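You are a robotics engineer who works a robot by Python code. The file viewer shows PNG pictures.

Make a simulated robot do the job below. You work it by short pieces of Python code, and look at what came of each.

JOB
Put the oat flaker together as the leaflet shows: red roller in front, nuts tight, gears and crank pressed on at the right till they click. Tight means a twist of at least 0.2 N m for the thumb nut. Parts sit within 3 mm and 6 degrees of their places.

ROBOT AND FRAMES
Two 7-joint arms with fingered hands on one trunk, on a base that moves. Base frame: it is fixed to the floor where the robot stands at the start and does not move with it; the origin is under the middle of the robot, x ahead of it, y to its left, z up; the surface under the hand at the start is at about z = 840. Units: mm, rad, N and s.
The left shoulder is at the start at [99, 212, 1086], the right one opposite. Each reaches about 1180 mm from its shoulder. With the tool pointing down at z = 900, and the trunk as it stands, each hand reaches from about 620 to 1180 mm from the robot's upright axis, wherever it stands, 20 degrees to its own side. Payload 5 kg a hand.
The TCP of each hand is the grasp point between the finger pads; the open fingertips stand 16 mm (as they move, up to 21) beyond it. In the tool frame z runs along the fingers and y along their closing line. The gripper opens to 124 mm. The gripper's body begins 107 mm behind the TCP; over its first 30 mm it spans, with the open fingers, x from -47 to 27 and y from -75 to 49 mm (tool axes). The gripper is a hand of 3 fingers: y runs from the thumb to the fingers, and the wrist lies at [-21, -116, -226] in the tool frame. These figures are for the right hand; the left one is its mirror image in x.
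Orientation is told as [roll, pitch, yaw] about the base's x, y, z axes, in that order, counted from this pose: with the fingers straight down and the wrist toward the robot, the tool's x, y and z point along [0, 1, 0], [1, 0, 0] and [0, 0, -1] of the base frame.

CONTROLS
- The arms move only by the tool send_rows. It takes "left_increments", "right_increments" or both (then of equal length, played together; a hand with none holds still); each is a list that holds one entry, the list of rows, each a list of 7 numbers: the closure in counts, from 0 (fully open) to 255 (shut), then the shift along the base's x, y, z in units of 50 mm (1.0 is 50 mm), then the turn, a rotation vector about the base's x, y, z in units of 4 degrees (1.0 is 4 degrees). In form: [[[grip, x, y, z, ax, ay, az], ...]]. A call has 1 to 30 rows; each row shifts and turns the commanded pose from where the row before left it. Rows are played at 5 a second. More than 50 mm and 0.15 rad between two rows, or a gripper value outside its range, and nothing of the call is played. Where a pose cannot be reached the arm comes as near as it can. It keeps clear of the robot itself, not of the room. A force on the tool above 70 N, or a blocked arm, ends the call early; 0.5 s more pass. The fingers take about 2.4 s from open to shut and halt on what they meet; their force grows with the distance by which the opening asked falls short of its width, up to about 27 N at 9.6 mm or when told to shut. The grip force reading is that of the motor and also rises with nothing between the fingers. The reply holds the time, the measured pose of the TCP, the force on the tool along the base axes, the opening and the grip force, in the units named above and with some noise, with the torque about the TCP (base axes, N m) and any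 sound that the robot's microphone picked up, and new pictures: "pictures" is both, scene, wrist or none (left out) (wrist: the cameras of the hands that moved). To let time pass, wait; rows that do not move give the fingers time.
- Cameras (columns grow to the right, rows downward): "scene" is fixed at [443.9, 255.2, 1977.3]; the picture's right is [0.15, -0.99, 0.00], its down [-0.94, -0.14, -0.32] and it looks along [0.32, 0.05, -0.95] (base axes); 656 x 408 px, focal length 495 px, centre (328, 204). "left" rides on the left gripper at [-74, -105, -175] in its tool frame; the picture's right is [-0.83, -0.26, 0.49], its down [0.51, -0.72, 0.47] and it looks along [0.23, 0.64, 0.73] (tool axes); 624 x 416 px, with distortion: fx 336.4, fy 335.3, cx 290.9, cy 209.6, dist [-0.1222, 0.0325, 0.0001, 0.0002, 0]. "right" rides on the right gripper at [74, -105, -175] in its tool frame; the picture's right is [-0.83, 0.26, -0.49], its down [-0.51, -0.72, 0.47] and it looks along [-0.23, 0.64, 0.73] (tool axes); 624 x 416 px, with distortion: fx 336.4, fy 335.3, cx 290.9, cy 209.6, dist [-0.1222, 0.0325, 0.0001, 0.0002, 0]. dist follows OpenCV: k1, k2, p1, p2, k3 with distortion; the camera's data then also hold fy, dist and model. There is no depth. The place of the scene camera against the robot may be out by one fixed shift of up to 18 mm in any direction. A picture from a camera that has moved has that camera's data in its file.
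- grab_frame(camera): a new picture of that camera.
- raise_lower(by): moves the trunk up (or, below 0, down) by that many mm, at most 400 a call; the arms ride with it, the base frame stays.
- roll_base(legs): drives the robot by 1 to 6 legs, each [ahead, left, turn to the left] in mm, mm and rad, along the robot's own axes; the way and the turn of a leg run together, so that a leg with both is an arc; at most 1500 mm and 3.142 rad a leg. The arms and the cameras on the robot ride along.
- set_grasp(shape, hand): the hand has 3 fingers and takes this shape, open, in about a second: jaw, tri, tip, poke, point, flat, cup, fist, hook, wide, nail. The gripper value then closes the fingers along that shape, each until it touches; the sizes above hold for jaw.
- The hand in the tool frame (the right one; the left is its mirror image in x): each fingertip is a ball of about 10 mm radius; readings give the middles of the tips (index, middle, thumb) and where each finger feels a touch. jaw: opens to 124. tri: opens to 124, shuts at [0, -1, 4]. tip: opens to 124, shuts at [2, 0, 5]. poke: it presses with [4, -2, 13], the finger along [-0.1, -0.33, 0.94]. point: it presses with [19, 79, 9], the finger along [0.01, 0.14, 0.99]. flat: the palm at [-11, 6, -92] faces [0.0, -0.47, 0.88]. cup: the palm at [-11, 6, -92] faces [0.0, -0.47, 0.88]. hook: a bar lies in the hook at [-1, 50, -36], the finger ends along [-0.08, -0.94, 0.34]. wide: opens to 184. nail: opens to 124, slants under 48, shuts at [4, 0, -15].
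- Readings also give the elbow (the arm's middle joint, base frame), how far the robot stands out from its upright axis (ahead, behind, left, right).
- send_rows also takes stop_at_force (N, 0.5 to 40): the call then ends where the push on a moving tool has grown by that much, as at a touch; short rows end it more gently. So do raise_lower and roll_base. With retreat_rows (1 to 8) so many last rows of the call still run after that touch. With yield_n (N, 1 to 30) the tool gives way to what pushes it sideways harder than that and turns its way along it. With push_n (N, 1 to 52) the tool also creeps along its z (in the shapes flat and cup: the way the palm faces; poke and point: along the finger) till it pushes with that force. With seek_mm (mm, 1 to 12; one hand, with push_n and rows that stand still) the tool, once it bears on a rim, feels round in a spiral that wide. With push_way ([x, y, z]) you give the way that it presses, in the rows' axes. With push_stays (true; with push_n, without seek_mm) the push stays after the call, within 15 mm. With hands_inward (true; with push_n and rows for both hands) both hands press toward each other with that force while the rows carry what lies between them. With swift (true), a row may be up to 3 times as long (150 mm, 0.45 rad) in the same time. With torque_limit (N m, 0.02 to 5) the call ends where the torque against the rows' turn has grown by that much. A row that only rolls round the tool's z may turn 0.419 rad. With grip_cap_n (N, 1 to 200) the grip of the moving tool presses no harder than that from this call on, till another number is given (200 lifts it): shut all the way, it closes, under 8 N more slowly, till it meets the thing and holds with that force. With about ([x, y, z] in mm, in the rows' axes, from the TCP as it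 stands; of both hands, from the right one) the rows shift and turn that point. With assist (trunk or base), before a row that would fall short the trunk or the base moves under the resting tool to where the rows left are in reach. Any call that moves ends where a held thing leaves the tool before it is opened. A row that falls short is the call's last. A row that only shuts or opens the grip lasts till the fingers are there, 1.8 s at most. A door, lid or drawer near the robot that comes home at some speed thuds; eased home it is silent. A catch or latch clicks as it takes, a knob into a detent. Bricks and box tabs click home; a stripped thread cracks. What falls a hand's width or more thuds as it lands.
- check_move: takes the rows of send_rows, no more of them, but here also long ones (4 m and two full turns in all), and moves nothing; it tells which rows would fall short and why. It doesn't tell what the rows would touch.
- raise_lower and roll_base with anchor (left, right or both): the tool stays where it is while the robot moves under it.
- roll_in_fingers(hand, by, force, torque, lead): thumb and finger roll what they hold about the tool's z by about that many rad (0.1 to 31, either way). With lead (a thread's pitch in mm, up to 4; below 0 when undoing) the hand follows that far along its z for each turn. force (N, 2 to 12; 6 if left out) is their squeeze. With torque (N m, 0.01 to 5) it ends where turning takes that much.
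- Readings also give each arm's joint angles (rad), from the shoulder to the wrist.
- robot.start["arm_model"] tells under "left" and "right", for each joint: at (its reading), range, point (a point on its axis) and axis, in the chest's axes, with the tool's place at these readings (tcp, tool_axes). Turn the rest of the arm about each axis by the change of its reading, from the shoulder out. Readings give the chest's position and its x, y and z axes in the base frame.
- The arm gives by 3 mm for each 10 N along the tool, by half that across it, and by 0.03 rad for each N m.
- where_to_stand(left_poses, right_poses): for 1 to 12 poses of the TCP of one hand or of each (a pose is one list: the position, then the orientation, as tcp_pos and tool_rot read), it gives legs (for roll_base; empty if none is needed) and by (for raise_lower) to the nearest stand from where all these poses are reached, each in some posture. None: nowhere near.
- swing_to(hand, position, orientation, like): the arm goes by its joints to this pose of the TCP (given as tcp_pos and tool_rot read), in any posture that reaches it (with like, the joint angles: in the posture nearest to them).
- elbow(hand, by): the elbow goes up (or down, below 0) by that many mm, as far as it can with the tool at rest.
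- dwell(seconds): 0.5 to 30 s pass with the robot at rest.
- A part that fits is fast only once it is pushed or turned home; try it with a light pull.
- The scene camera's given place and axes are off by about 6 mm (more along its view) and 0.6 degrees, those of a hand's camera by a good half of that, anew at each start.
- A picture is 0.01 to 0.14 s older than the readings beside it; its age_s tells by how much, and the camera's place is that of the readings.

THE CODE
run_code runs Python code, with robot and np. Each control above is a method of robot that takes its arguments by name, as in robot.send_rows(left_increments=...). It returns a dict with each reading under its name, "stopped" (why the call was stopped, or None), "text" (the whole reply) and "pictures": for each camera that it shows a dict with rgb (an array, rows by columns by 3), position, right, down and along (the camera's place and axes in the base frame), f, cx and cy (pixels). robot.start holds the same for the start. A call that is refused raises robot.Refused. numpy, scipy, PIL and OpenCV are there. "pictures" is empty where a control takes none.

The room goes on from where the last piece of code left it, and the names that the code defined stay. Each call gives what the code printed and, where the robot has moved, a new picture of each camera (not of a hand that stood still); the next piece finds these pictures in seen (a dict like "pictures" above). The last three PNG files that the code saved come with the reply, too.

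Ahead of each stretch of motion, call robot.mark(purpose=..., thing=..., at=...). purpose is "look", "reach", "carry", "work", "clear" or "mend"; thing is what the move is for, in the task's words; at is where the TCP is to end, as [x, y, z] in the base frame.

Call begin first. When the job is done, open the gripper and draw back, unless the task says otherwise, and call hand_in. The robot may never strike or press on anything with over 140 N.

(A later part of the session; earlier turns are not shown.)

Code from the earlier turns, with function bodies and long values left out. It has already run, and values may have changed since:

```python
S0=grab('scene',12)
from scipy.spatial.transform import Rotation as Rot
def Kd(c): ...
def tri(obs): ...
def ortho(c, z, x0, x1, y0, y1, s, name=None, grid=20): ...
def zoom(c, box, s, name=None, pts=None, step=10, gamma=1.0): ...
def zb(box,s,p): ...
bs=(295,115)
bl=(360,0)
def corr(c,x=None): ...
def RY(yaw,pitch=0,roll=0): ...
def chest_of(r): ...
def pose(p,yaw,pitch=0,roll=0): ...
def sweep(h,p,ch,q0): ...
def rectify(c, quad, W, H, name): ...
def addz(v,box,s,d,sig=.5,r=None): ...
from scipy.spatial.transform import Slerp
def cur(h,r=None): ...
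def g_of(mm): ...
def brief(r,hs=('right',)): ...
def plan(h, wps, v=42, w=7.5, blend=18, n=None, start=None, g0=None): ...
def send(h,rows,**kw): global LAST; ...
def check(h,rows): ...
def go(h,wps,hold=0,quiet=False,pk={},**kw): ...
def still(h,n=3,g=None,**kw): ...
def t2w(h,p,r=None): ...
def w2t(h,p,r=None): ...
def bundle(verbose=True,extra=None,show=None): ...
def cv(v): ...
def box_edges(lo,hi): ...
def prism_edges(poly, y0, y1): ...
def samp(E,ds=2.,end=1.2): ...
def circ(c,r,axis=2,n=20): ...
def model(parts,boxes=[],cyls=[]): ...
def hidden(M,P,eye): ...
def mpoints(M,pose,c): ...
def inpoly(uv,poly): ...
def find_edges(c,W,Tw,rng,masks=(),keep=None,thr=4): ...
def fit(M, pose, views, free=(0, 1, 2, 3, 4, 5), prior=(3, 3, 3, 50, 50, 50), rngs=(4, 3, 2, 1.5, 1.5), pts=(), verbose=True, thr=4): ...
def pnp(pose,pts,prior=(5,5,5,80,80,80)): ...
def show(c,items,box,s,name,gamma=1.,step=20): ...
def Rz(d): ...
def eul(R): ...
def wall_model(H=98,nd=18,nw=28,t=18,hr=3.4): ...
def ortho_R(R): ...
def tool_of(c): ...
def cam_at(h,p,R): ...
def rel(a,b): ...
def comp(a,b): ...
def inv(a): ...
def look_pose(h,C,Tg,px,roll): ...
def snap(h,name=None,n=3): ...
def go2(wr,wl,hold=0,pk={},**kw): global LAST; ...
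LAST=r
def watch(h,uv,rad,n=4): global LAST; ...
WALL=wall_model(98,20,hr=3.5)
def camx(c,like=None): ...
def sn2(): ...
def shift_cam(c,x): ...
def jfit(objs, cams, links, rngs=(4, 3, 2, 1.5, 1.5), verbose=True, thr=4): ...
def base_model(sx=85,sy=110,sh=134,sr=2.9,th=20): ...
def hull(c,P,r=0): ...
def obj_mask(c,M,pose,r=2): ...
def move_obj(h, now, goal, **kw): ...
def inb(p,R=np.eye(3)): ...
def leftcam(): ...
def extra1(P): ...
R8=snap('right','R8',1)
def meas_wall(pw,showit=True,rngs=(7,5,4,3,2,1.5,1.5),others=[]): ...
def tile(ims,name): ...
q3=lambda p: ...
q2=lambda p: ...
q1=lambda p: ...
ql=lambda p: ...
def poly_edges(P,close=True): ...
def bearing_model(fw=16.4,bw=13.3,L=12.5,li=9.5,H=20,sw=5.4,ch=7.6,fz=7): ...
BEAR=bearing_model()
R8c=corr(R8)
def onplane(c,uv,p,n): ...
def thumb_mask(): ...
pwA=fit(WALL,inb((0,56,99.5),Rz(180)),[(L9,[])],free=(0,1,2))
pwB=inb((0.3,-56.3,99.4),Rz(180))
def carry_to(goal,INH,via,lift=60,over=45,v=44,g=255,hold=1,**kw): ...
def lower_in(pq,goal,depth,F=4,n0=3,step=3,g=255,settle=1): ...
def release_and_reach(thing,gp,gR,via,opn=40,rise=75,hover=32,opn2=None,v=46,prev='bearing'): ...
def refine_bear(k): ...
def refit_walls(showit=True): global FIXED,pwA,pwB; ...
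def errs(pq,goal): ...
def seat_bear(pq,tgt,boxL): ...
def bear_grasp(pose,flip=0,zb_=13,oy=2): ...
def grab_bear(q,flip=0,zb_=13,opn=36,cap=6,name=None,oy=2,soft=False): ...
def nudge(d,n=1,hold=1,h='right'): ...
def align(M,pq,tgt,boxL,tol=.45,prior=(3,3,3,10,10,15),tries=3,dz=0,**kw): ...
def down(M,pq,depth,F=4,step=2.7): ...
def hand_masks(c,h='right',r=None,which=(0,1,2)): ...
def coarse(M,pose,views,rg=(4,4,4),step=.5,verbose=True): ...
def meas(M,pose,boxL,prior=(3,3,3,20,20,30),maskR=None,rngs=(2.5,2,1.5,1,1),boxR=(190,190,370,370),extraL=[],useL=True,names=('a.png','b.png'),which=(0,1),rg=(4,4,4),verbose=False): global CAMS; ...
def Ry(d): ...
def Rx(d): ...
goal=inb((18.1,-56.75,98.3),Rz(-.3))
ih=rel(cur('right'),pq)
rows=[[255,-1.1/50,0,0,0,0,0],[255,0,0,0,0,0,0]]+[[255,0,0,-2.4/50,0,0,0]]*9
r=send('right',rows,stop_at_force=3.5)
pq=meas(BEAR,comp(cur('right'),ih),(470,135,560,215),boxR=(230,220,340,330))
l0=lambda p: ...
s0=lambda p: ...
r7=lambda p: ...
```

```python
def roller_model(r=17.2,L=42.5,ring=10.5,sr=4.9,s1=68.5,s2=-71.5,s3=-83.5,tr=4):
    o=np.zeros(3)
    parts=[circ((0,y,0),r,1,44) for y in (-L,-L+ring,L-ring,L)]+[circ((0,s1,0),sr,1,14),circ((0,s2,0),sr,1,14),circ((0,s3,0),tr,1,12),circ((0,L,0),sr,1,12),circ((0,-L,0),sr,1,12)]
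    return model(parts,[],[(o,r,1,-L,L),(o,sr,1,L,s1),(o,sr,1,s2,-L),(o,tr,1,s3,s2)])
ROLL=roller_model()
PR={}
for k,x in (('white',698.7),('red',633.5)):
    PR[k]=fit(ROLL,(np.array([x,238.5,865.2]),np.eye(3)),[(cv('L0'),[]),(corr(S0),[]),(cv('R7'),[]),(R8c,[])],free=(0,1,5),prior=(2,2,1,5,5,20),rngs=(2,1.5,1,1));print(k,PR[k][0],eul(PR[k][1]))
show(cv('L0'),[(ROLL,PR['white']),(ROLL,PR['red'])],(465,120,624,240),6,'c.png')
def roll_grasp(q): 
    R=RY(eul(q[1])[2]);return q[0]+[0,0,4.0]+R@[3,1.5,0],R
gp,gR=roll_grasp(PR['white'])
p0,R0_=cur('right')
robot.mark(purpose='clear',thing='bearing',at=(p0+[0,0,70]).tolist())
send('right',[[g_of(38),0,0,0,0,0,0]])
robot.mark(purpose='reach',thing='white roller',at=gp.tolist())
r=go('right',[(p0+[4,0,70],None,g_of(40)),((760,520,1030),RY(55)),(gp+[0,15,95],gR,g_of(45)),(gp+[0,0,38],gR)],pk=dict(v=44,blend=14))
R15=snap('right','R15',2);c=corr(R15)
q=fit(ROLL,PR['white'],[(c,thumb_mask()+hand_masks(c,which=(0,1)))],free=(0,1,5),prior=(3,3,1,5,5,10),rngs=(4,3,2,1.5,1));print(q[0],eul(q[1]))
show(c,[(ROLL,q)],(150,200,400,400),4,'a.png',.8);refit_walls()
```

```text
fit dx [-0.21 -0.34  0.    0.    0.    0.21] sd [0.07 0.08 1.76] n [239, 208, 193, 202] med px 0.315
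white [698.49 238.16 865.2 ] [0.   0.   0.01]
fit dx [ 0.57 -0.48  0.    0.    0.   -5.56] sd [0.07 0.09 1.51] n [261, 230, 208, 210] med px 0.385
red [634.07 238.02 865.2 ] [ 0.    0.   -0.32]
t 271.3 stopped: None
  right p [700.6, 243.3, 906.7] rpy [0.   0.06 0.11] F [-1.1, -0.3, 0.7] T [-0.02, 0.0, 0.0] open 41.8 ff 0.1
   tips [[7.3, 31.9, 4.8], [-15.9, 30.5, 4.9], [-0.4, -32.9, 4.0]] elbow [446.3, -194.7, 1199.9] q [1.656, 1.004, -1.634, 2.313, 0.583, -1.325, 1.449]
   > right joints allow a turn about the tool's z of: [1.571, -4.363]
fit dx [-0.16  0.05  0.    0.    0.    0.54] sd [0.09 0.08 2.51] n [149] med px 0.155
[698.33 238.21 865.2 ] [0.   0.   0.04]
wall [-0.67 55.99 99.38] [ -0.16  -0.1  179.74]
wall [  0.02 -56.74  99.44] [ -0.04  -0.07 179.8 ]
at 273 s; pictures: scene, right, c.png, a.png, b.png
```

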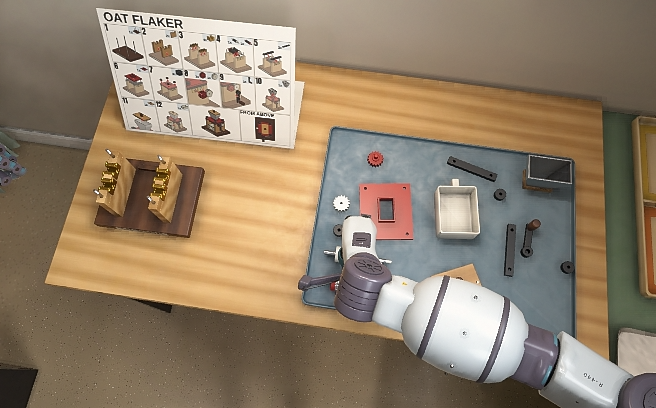

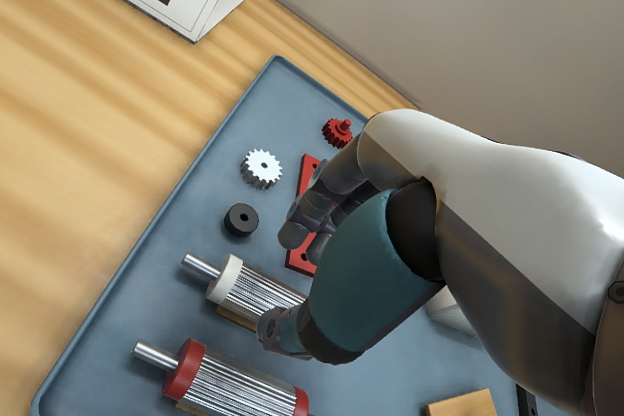

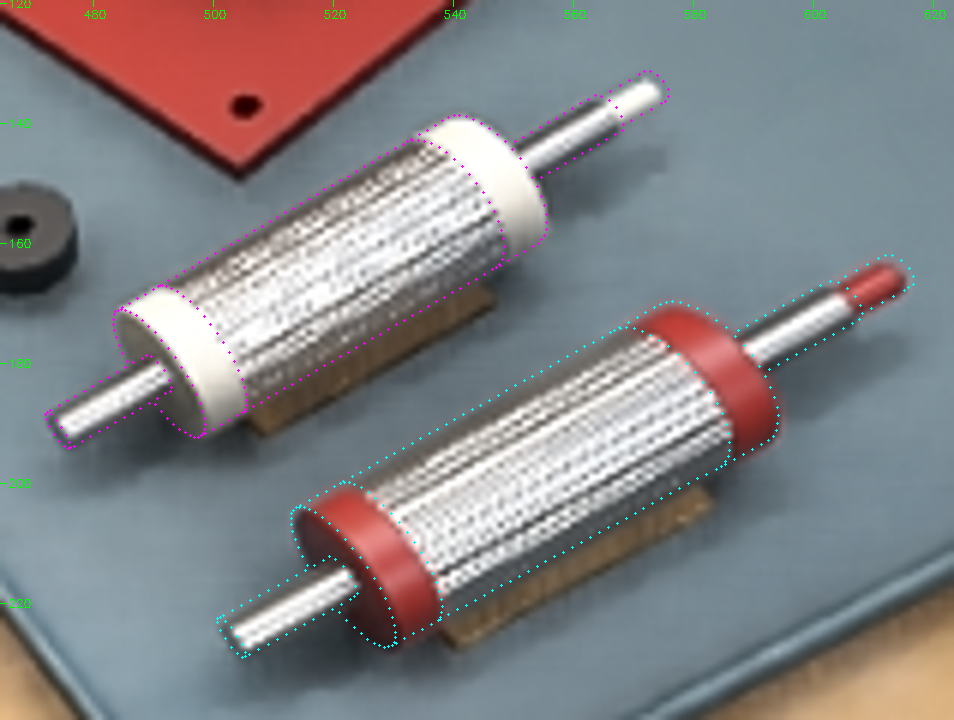

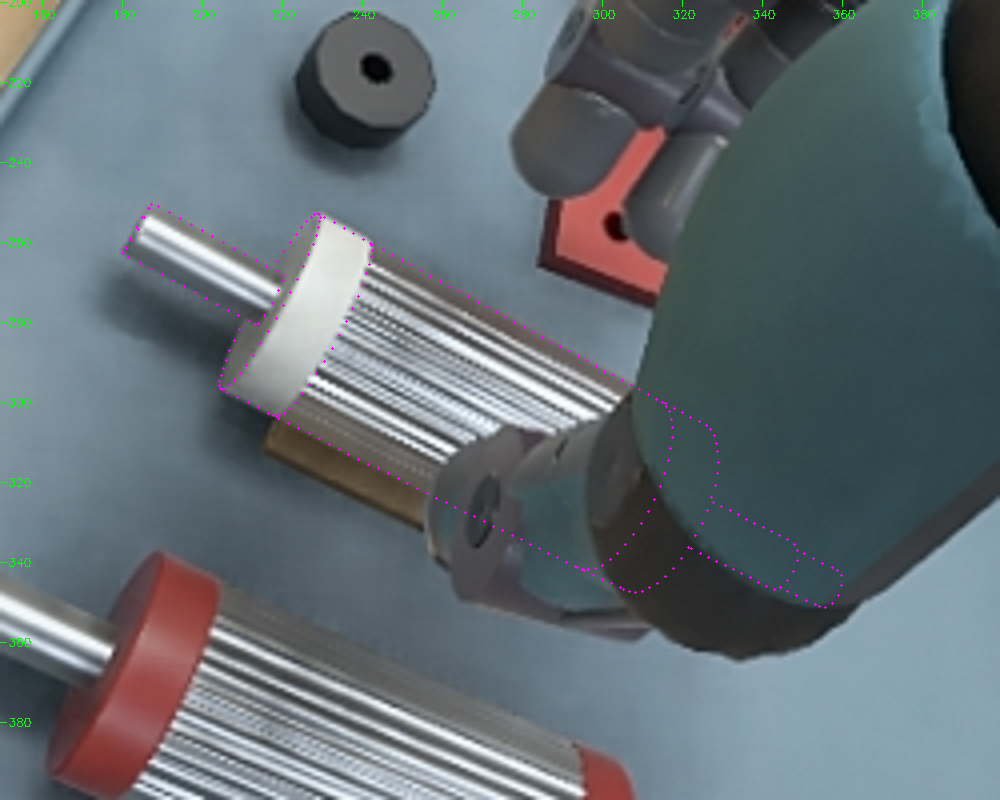

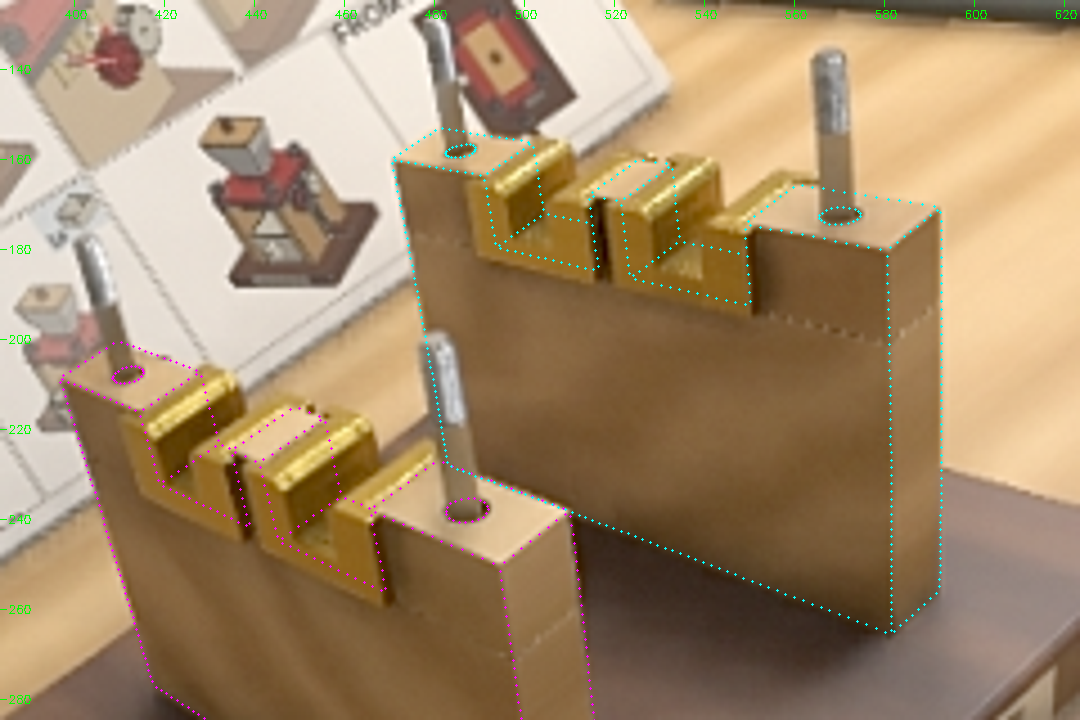

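```python
gp,gR=roll_grasp(q);gp[2]-=1.0
r=go('right',[(gp,gR,g_of(43))],pk=dict(n=4),quiet=True);print(r['right_tcp_pos'],r['right_force'])
r=send('right',[[255,0,0,0,0,0,0]],grip_cap_n=14); brief(r)
R16=snap('right','R16',1);c=corr(R16)
TM2=[[(255,315),(268,293),(303,288),(310,250),(330,205),(400,180),(624,150),(624,416),(300,358),(258,345)]]
q=fit(ROLL,q,[(c,TM2)],free=(0,1,5),prior=(3,3,1,5,5,30),rngs=(4,3,2,1.5,1));INH=rel(cur('right'),q);print(q[0],eul(q[1]),INH[0])
show(c,[(ROLL,q)],(150,180,420,380),4,'a.png',.8)
```

```text
[701.5, 239.0, 868.7] [0.5, 0.5, 0.7]
t 277.3 stopped: None
  right p [701.6, 238.9, 869.0] rpy [ 0.   -0.06  0.11] F [1.1, -0.7, -0.7] T [0.0, -0.03, -0.01] open 30.7 ff 14.4
   tips [[7.9, 22.1, 4.9], [-14.4, 21.7, 4.9], [0.5, -28.8, 2.9]] elbow [445.2, -191.0, 1180.5] q [1.593, 0.998, -1.649, 2.274, 0.508, -1.283, 1.457]
   > left_mean force: [0.01, 0.07, 0.14]
   > right_mean force: [0.23, -0.09, 0.24]
   > right_touch: [[7.1, 14.6, 5.8], [-15.0, 14.2, 4.9], [0.7, -19.9, 4.4]]
   > right joints allow a turn about the tool's z of: [1.571, -4.363]
fit dx [ 0.02 -0.18  0.    0.    0.    1.51] sd [0.16 0.07 3.69] n [130] med px 0.215
[698.35 238.04 865.2 ] [0.   0.   0.13] [-0.86 -3.26  3.8 ]
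at 278 s; pictures: scene, right, a.png
```

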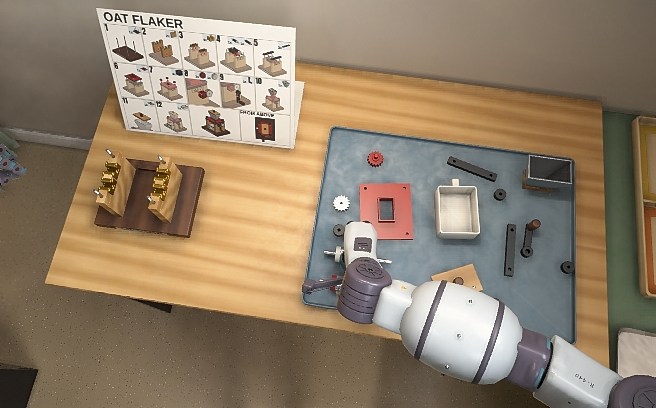

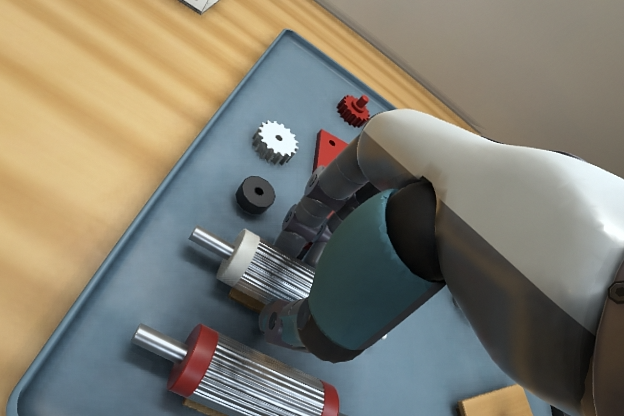

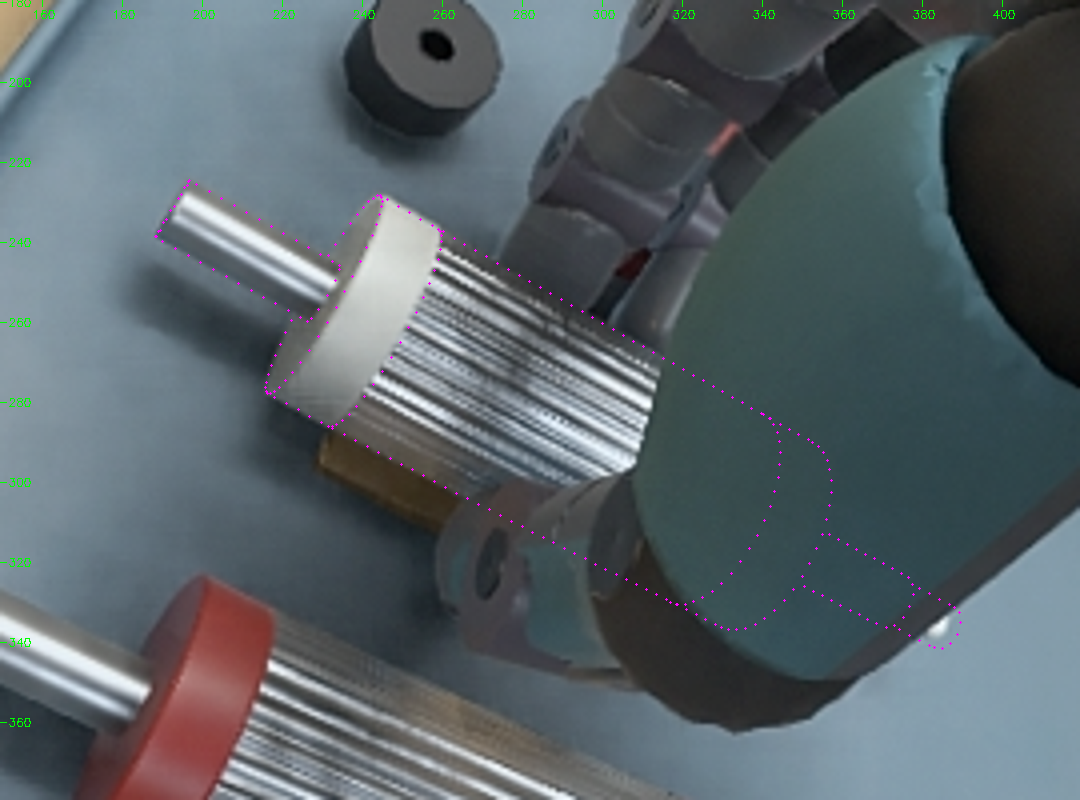

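```python
tgt=(np.array([17.7,-.37,91.4]),Rz(.3))
robot.mark(purpose='carry',thing='white roller into the rear bearings',at=comp(inb(*tgt),inv(INH))[0].tolist())
p0,R0_=cur('right')
r=go('right',[(p0+[0,0,35],None,255)],pk=dict(n=3))
assert 27<r['right_opening']<34 and r['right_force'][2]>-8
r=carry_to(inb(tgt[0]+[0,0,33],tgt[1]),INH,[((755,520,1045),RY(1))],lift=50,over=50,v=40)
FIXED=[(WALL,pwA),(WALL,pwB)]
pq=meas(ROLL,comp(cur('right'),INH),(400,110,600,270),prior=(4,4,4,40,1e-3,30),maskR=TM2,boxR=(150,180,420,400),which=(0,1,2))
```

```text
t 279.2 stopped: None
  right p [701.5, 239.5, 902.6] rpy [0.   0.06 0.23] F [-0.3, 0.0, -5.9] T [-0.02, 0.01, -0.03] open 29.6 ff 14.3
   tips [[8.9, 21.0, 5.5], [-16.2, 22.5, 4.9], [0.5, -28.8, 2.9]] elbow [441.5, -197.2, 1194.7] q [1.644, 1.012, -1.628, 2.307, 0.576, -1.316, 1.44]
   > right_touch: [[8.9, 13.8, 4.8], [-16.1, 13.9, 4.7], [0.0, -20.1, 4.2]]
   > right joints allow a turn about the tool's z of: [1.571, -4.189]
t 280.5 stopped: stopped in row 3 (right hand): the held thing left the tool; the commanded pose is now the measured one
  right p [702.5, 239.6, 930.8] rpy [ 0.23 -0.23  0.11] F [0.1, 0.1, 0.3] T [-0.02, 0.04, -0.01] open 9.5 ff 0.2
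   tips [[8.3, 12.5, 4.8], [-15.0, 15.0, 4.8], [-0.3, -18.1, 4.0]] elbow [442.0, -198.1, 1209.7] q [1.682, 1.018, -1.602, 2.33, 0.63, -1.342, 1.426]
   > right joints allow a turn about the tool's z of: [1.571, -4.189]
   > stopped in row 3 (right hand): the held thing left the tool; the commanded pose is now the measured one
  coarse [ 4. -4.  1.] score 38.7 next 38.2 [ 3.  -4.   2.5]
in base [ -78.02 -492.68   63.71] [ 0.73 -0.17 -1.  ]
at 281 s; pictures: scene, right, a.png, b.png
```

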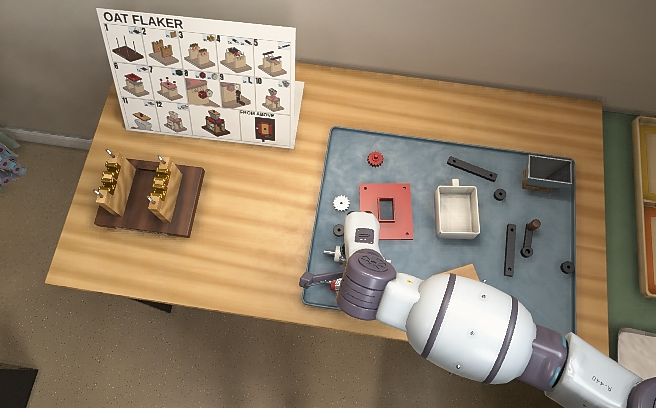

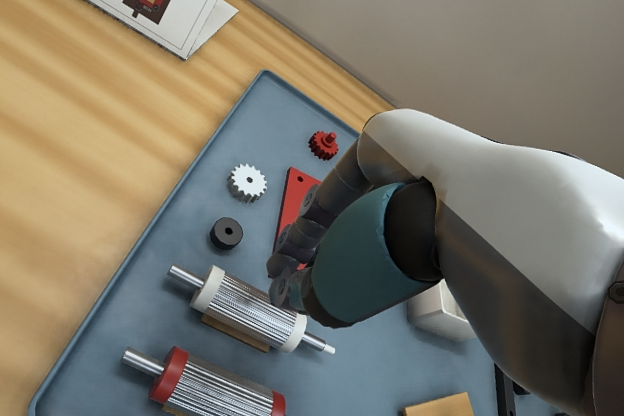

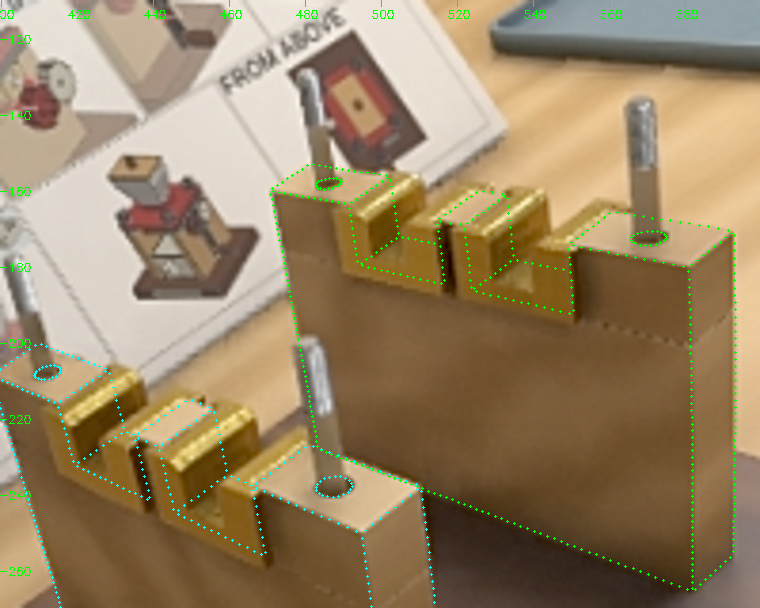

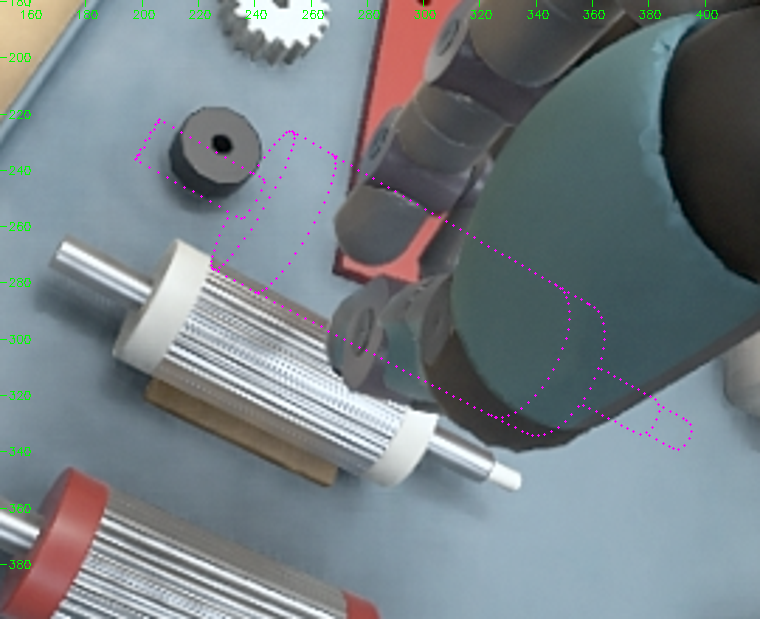

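```python
R17=snap('right','R17',2);c=corr(R17)
TM3=[[(262,300),(270,280),(303,275),(310,250),(330,205),(400,180),(624,150),(624,416),(340,345),(268,322)]]
q=fit(ROLL,PR['white'],[(c,TM3)],free=(0,1,5),prior=(3,3,1,5,5,30),rngs=(6,4,3,2,1.5,1));print(q[0],eul(q[1]))
qr=fit(ROLL,PR['red'],[(c,TM3)],free=(0,1,5),prior=(3,3,1,5,5,30),rngs=(4,3,2,1.5,1));print(qr[0],eul(qr[1]))
show(c,[(ROLL,q),(ROLL,qr)],(110,230,360,416),5,'a.png',.8)
# chock: top outer edge corners in three hand pictures
print(tri([(c,zb((150,180),760/270,(147,385))),(corr(R16),zb((150,180),4,(318,455))),(corr(R15),zb((150,200),4,(266,440)))]))
tile([zoom(R16,(215,270,275,320),9,gamma=.7),zoom(R15,(200,285,260,335),9,gamma=.7)],'b.png')
```

```text
fit dx [ 0.43  0.33  0.    0.    0.   14.98] sd [0.1  0.07 2.97] n [184] med px 0.255
[698.92 238.49 865.2 ] [0.   0.   0.87]
fit dx [-1.07 -0.47  0.    0.    0.    1.89] sd [0.08 0.09 1.68] n [146] med px 0.195
[633.01 237.55 865.2 ] [ 0.    0.   -0.21]
(array([684.68, 266.44, 841.94]), [[-0.1, 0.6], [-0.4, -0.0], [0.4, -0.7]])
at 283 s; pictures: a.png, b.png
```

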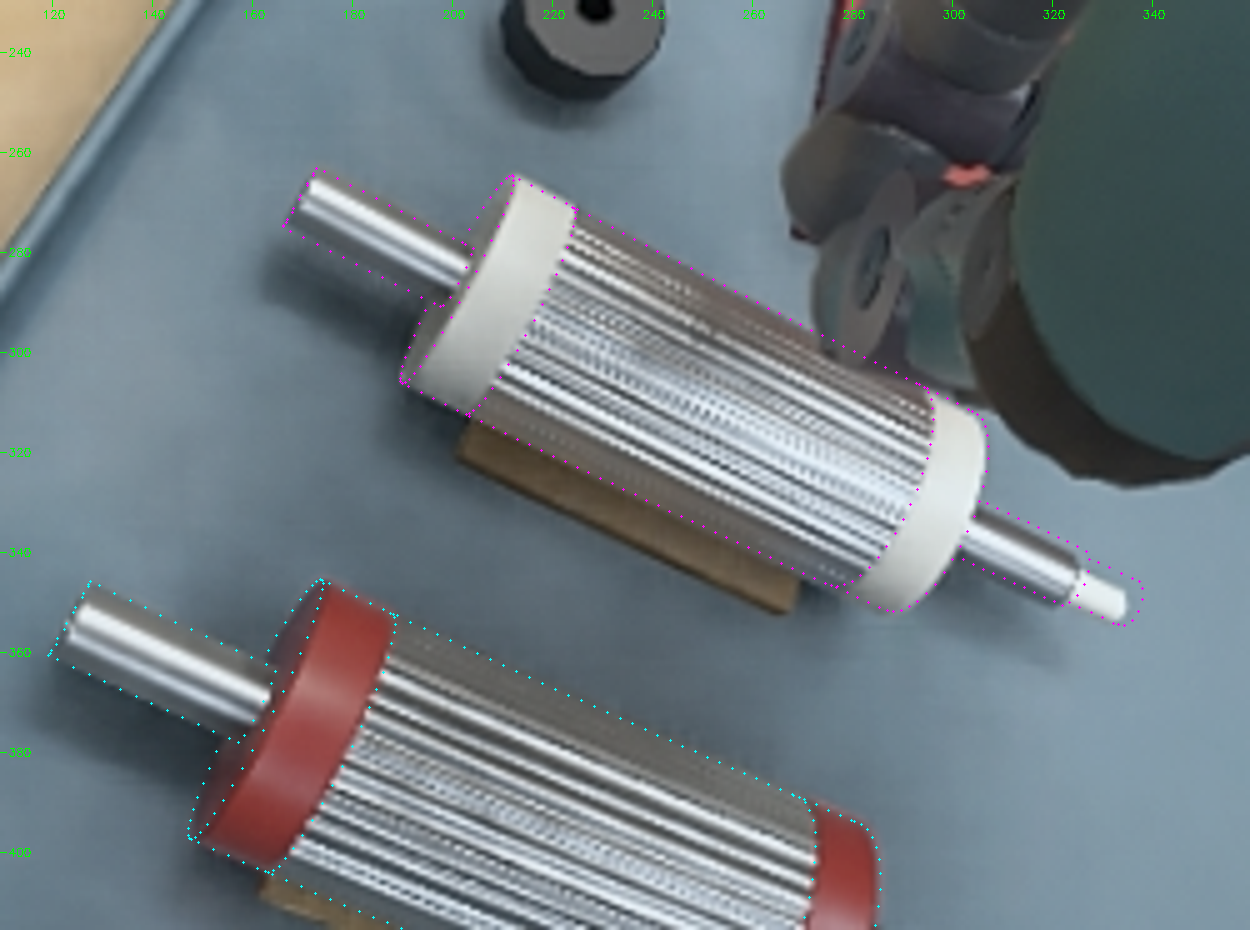

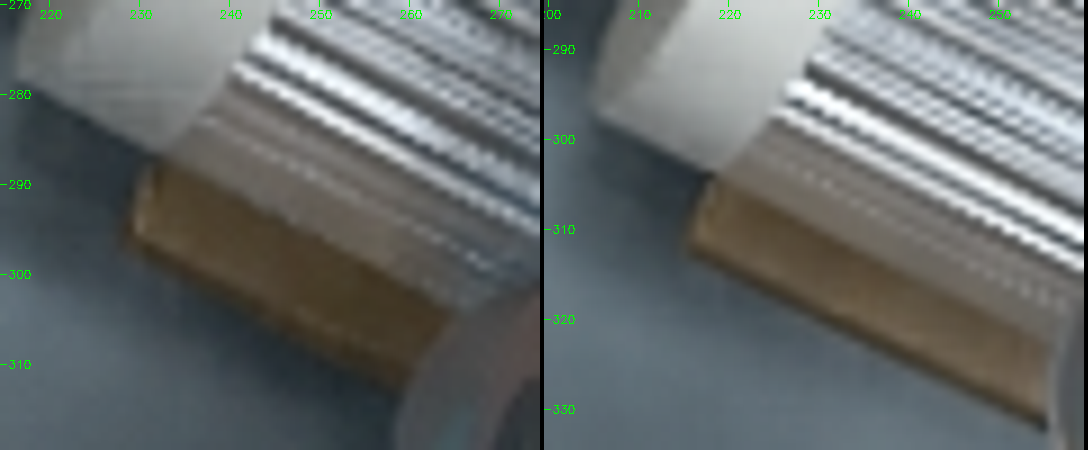

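```python
ROLL=roller_model(sr=4.8,s1=68,s2=-70.5,s3=-82,tr=3.2)
def roll_grasp(q,zb_=859.8):
    R=RY(eul(q[1])[2],-2.2);p=q[0]+R@[3,2,0];p[2]=zb_+4;return p,R
gp,gR=roll_grasp(q)
robot.mark(purpose='mend',thing='white roller, slipped back between its chocks',at=gp.tolist())
r=go('right',[(gp+[0,0,48],gR,g_of(46))],pk=dict(n=4),quiet=True,hold=1);print(r['right_opening'],r['right_tcp_pos'])
r=go('right',[(gp+[0,0,9],gR,g_of(43))],pk=dict(n=3),quiet=True);print(r['right_opening'],r['right_tcp_pos'],r['right_force'])
r=go('right',[(gp,gR,g_of(43))],pk=dict(n=3),stop_at_force=3)
r=send('right',[[255,0,0,0,0,0,0]],grip_cap_n=24); brief(r)
c=corr(snap('right','R18',1))
q=fit(ROLL,q,[(c,TM2)],free=(0,1,2,5),prior=(3,3,1,5,5,30),rngs=(4,3,2,1.5,1));INH=rel(cur('right'),q);print(q[0],eul(q[1]),INH[0])
show(c,[(ROLL,q)],(150,180,420,380),4,'a.png',.8)
```

```text
38.7 [701.2, 241.2, 913.0]
43.4 [700.3, 242.5, 872.1] [-0.1, 0.0, 0.4]
t 288.1 stopped: None
  right p [700.1, 241.9, 863.2] rpy [-0.17 -2.46  1.03] F [0.7, 0.5, 0.4] T [0.0, -0.02, 0.02] open 42.7 ff 0.1
   tips [[9.0, 31.3, 5.1], [-16.3, 30.5, 5.3], [0.1, -31.7, 2.8]] elbow [437.5, -191.2, 1174.0] q [1.566, 0.998, -1.66, 2.283, 0.426, -1.274, 1.477]
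   > right joints allow a turn about the tool's z of: [1.571, -4.363]
t 289.6 stopped: None
  right p [700.0, 241.8, 862.8] rpy [-0.17 -2.46  1.03] F [-0.8, -0.3, 0.4] T [0.0, 0.01, 0.01] open 29.0 ff 23.9
   tips [[8.0, 21.6, 4.5], [-14.6, 21.9, 4.7], [0.0, -27.5, 3.3]] elbow [437.5, -191.2, 1174.0] q [1.564, 0.998, -1.66, 2.283, 0.426, -1.274, 1.475]
   > left_mean force: [0.0, 0.02, -0.28]
   > right_mean force: [0.05, -0.1, 0.06]
   > right_touch: [[8.0, 14.7, 3.1], [-15.1, 15.3, 1.1], [-0.3, -18.2, 3.0]]
   > right joints allow a turn about the tool's z of: [1.571, -4.363]
fit dx [-1.86  0.58  0.53  0.    0.   -6.24] sd [0.34 0.11 0.52 3.58] n [126] med px 0.16
[697.06 239.07 865.73] [0.   0.   0.51] [-2.68 -2.86 -3.05]
at 290 s; pictures: scene, right, a.png
```

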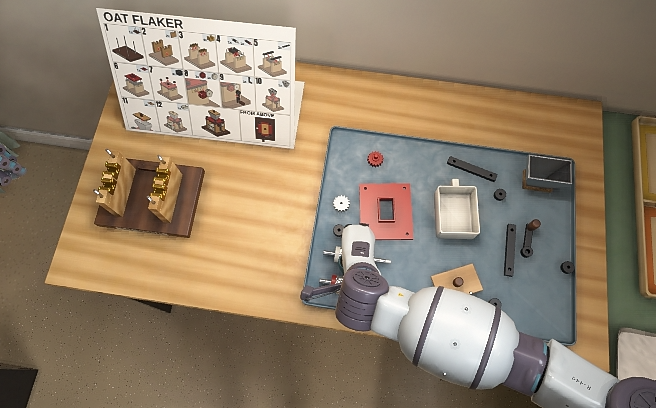

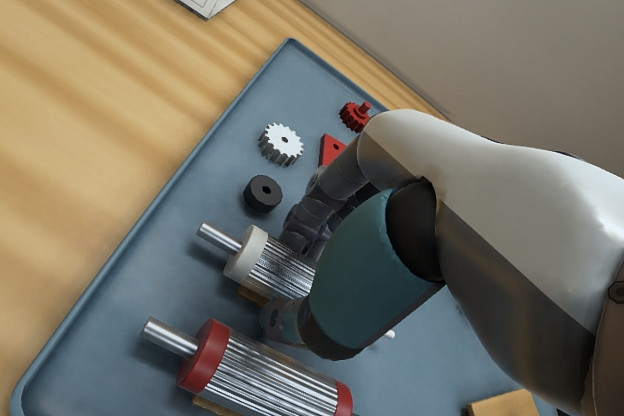

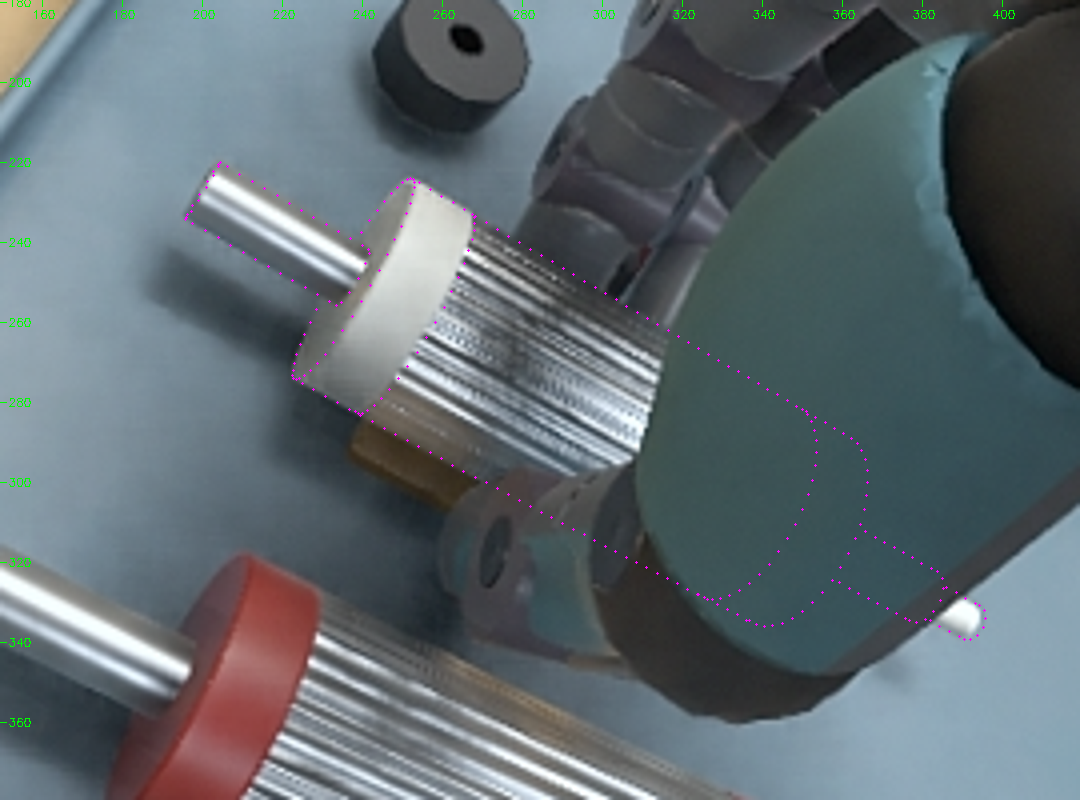

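```python
robot.mark(purpose='carry',thing='white roller into the rear bearings',at=comp(inb(*tgt),inv(INH))[0].tolist())
p0,R0_=cur('right')
r=go('right',[(p0+[0,0,15],None,255)],pk=dict(n=4),hold=2)
def inhand(M,ih,mask,prior=(2,2,2,30,30,30),box=(150,180,420,380),name='a.png',rngs=(4,3,2,1.5,1)):
    c=corr(snap('right',None,1));q=fit(M,comp(cur('right'),ih),[(c,mask)],prior=prior,rngs=rngs,verbose=False);ih=rel(cur('right'),q);print('t',LAST['t'],'in hand',ih[0],'world rot',eul(q[1]))
    if name: show(c,[(M,q)],box,3.5,name,.8)
    return ih
for i in range(2): ih=inhand(ROLL,INH,TM2,prior=(2,2,2,40,.01,30))
```

```text
t 291.9 stopped: None
  right p [700.2, 240.6, 879.4] rpy [-0.06 -2.52  0.92] F [-0.8, -1.0, -5.5] T [-0.03, -0.02, 0.01] open 28.8 ff 23.7
   tips [[8.0, 21.6, 4.5], [-14.6, 21.9, 4.7], [0.0, -27.5, 3.3]] elbow [436.5, -190.7, 1182.2] q [1.58, 1.009, -1.641, 2.302, 0.457, -1.288, 1.461]
   > left_mean force: [0.24, -0.1, -0.4]
   > right_mean force: [-0.31, -0.14, -5.81]
   > right_touch: [[7.1, 15.2, 3.4], [-15.6, 14.9, 2.1], [-0.2, -18.8, 3.4]]
   > right joints allow a turn about the tool's z of: [1.571, -4.363]
t 291.9 in hand [-2.61 -3.27 -3.25] world rot [ 0.33 -0.06  0.18]
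t 291.9 in hand [-2.61 -3.27 -3.24] world rot [ 0.35 -0.06  0.17]
at 293 s; pictures: scene, right, a.png
```

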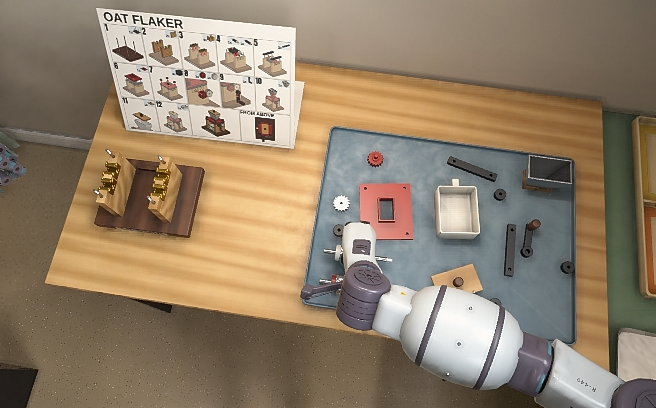

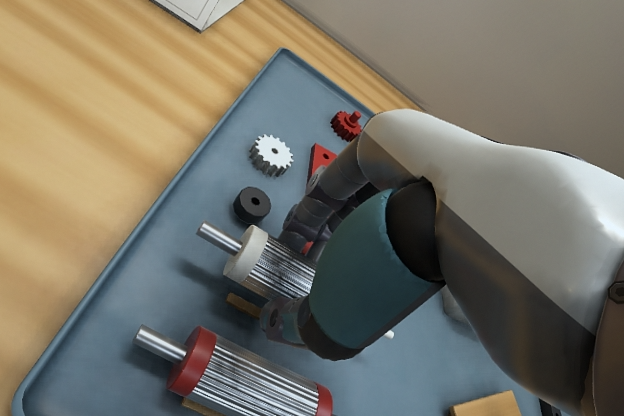

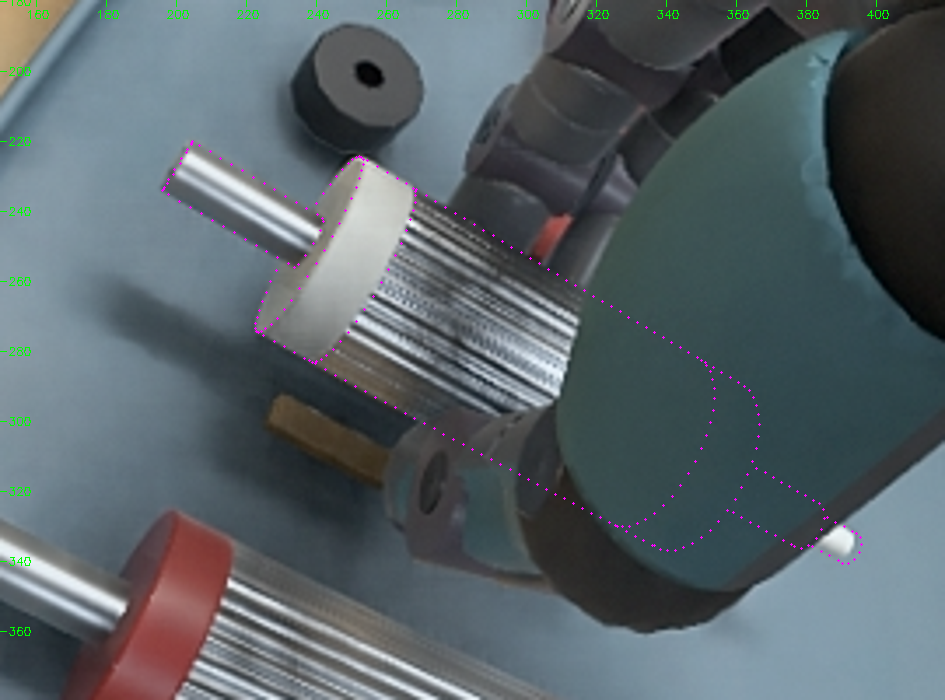

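```python
import inspect
_plan=plan
def plan(h,wps,v=42,w=7.5,blend=18,n=None,start=None,g0=None,ramp=0):
    if not ramp: return _plan(h,wps,v,w,blend,n,start,g0)
    fine=np.array(_plan(h,wps,v,w,blend,400,start,g0))
    P=np.r_[[np.zeros(3)],np.cumsum(fine[:,1:4],0)];Q=[Rot.identity()]
    for x in fine:Q.append(Rot.from_rotvec(np.radians(x[4:]*4))*Q[-1])
    ds=np.maximum(np.linalg.norm(fine[:,1:4],axis=1)*50,np.linalg.norm(fine[:,4:],axis=1)*4*v/w)+1e-6;s=np.r_[0,np.cumsum(ds)]
    n=n or int(np.ceil(s[-1]/v))+ramp;i=np.arange(n)+.5;vel=np.minimum(1,np.minimum(i,n-i)/ramp);vel=.5-.5*np.cos(np.pi*(.12+.88*vel))
    f=np.r_[0,np.cumsum(vel)]/vel.sum()*s[-1];f[-1]=s[-1]
    Pn=np.stack([np.interp(f,s,P[:,k]) for k in range(3)],1);Qn=Slerp(s,Rot.concatenate(Q))(np.clip(f,0,s[-1]));G=np.interp(f,s[1:],fine[:,0])
    return [[float(round(G[i+1]))]+(Pn[i+1]-Pn[i]).tolist()+(np.degrees((Qn[i+1]*Qn[i].inv()).as_rotvec())/4).tolist() for i in range(n)]
INH=ih
tp,tR=comp(inb(tgt[0]+[0,0,34],tgt[1]),inv(INH));p0,R0_=cur('right')
r=go('right',[(p0+[0,10,45],None,255),((745,480,1020),tR),((775,600,1042),tR),(tp+[0,-8,50],tR),(tp,tR)],pk=dict(v=30,ramp=4,blend=16),hold=0)
assert not r['stopped']
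pq=meas(ROLL,comp(cur('right'),INH),(400,110,600,270),prior=(4,4,4,40,.01,30),maskR=TM2,boxR=(150,180,420,400),which=(0,1,2))
```

```text
t 300.7 stopped: None
  right p [793.2, 732.3, 988.2] rpy [-0.4  -2.52  1.95] F [0.2, -0.4, -5.6] T [0.0, -0.02, -0.05] open 28.4 ff 24.1
   tips [[8.0, 21.6, 4.5], [-15.9, 22.9, 5.7], [-0.4, -25.6, 2.3]] elbow [641.6, 263.9, 1202.7] q [1.78, -0.086, -1.546, 1.522, 0.695, -1.592, 1.539]
   > right_touch: [[8.1, 15.5, 3.1], [-16.0, 16.2, 2.9], [-0.2, -18.5, 2.9]]
   > right joints allow a turn about the tool's z of: [1.222, -2.967]
  coarse [ 2.5 -1.5 -4. ] score 145.1 next 141.5 [ 1.5 -1.  -2.5]
in base [ 22.08  -1.31 121.28] [ 1.99 -0.11  0.43]
at 301 s; pictures: scene, right, a.png, b.png
```

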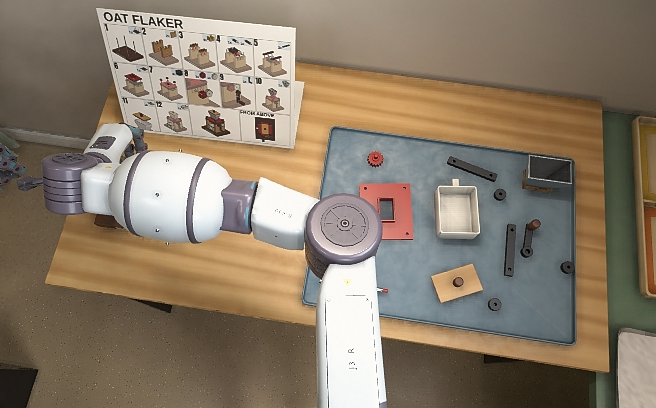

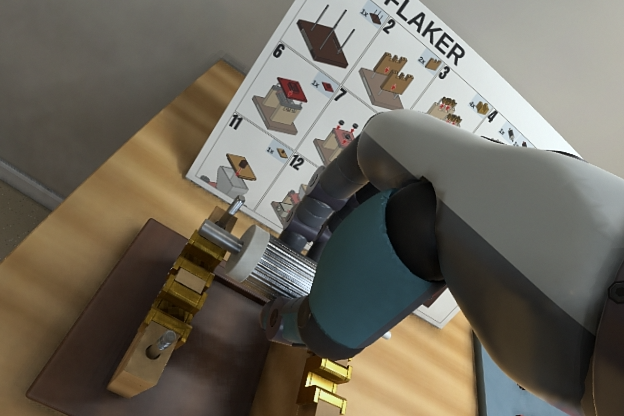

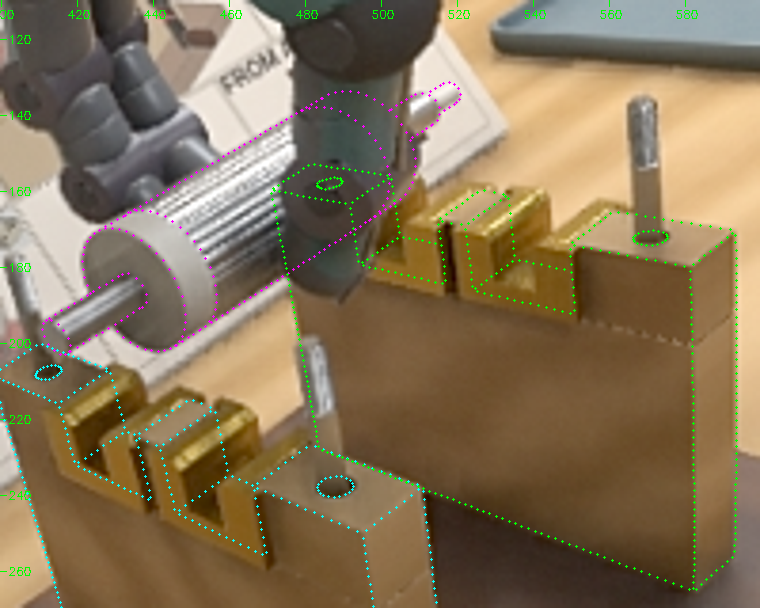

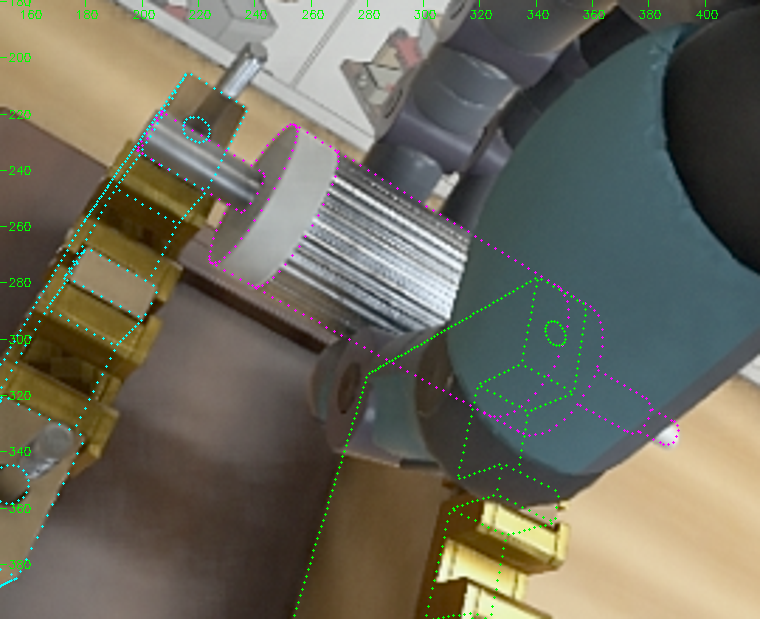

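```python
def meas_roll(pq,rg=(3,3,3),**kw):
    q=meas(ROLL,pq,(400,110,600,270),prior=(3,3,3,30,.01,30),maskR=TM2,boxR=(150,180,420,400),which=(0,1,2),rg=rg,**kw);return q
goal=inb(tgt[0]+[0,0,28.5],tgt[1])
r=go('right',[move_obj('right',pq,goal)],pk=dict(n=3),hold=1,quiet=True)
pq=meas_roll(goal)
d=inb(tgt[0])[0]-pq[0];print(d)
if abs(d[0])<2 and abs(d[1])<1.6:
    ih=rel(cur('right'),pq)
    rows=[[255,d[0]*.8/50,d[1]*.8/50,-.3/50,0,0,0],[255,0,0,0,0,0,0]]+[[255,0,0,-2.7/50,0,0,0]]*12
    r=send('right',rows,stop_at_force=4.5);brief(r)
    pq=meas_roll(comp(cur('right'),ih))
```

```text
coarse [-1.5  1.  -1. ] score 153.1 next 147.6 [-3.   1.5  0. ]
in base [ 16.09   0.83 119.08] [-0.26  0.01  0.62]
[  1.63  -1.17 -27.68]
t 309.4 stopped: stopped in row 10 (right hand): the force on the tool changed by as much as was asked; the commanded pose now lies on the row's line, as far along as the tool got
  right p [791.1, 734.4, 972.3] rpy [-2.75 -2.23  2.18] F [3.1, 0.7, -3.2] T [-0.07, -0.01, 0.04] open 26.3 ff 23.9
   tips [[9.8, 22.4, 4.8], [-16.0, 23.5, 4.6], [-1.0, -25.0, 2.9]] elbow [639.5, 274.9, 1198.0] q [1.77, -0.106, -1.571, 1.492, 0.691, -1.6, 1.525]
   > right_touch: [[8.9, 16.3, 3.9], [-16.1, 16.2, 2.5], [-0.9, -17.4, 2.8]]
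   > right joints allow a turn about the tool's z of: [1.047, -2.793]
   > stopped in row 10 (right hand): the force on the tool changed by as much as was asked; the commanded pose now lies on the row's line, as far along as the tool got
  coarse [-2.  -1.  -1.5] score 104.5 next 103.8 [-0.5 -1.5 -3. ]
in base [ 17.31   1.57 103.19] [-0.27 -0.06  1.01]
at 310 s; pictures: scene, right, a.png, b.png
```

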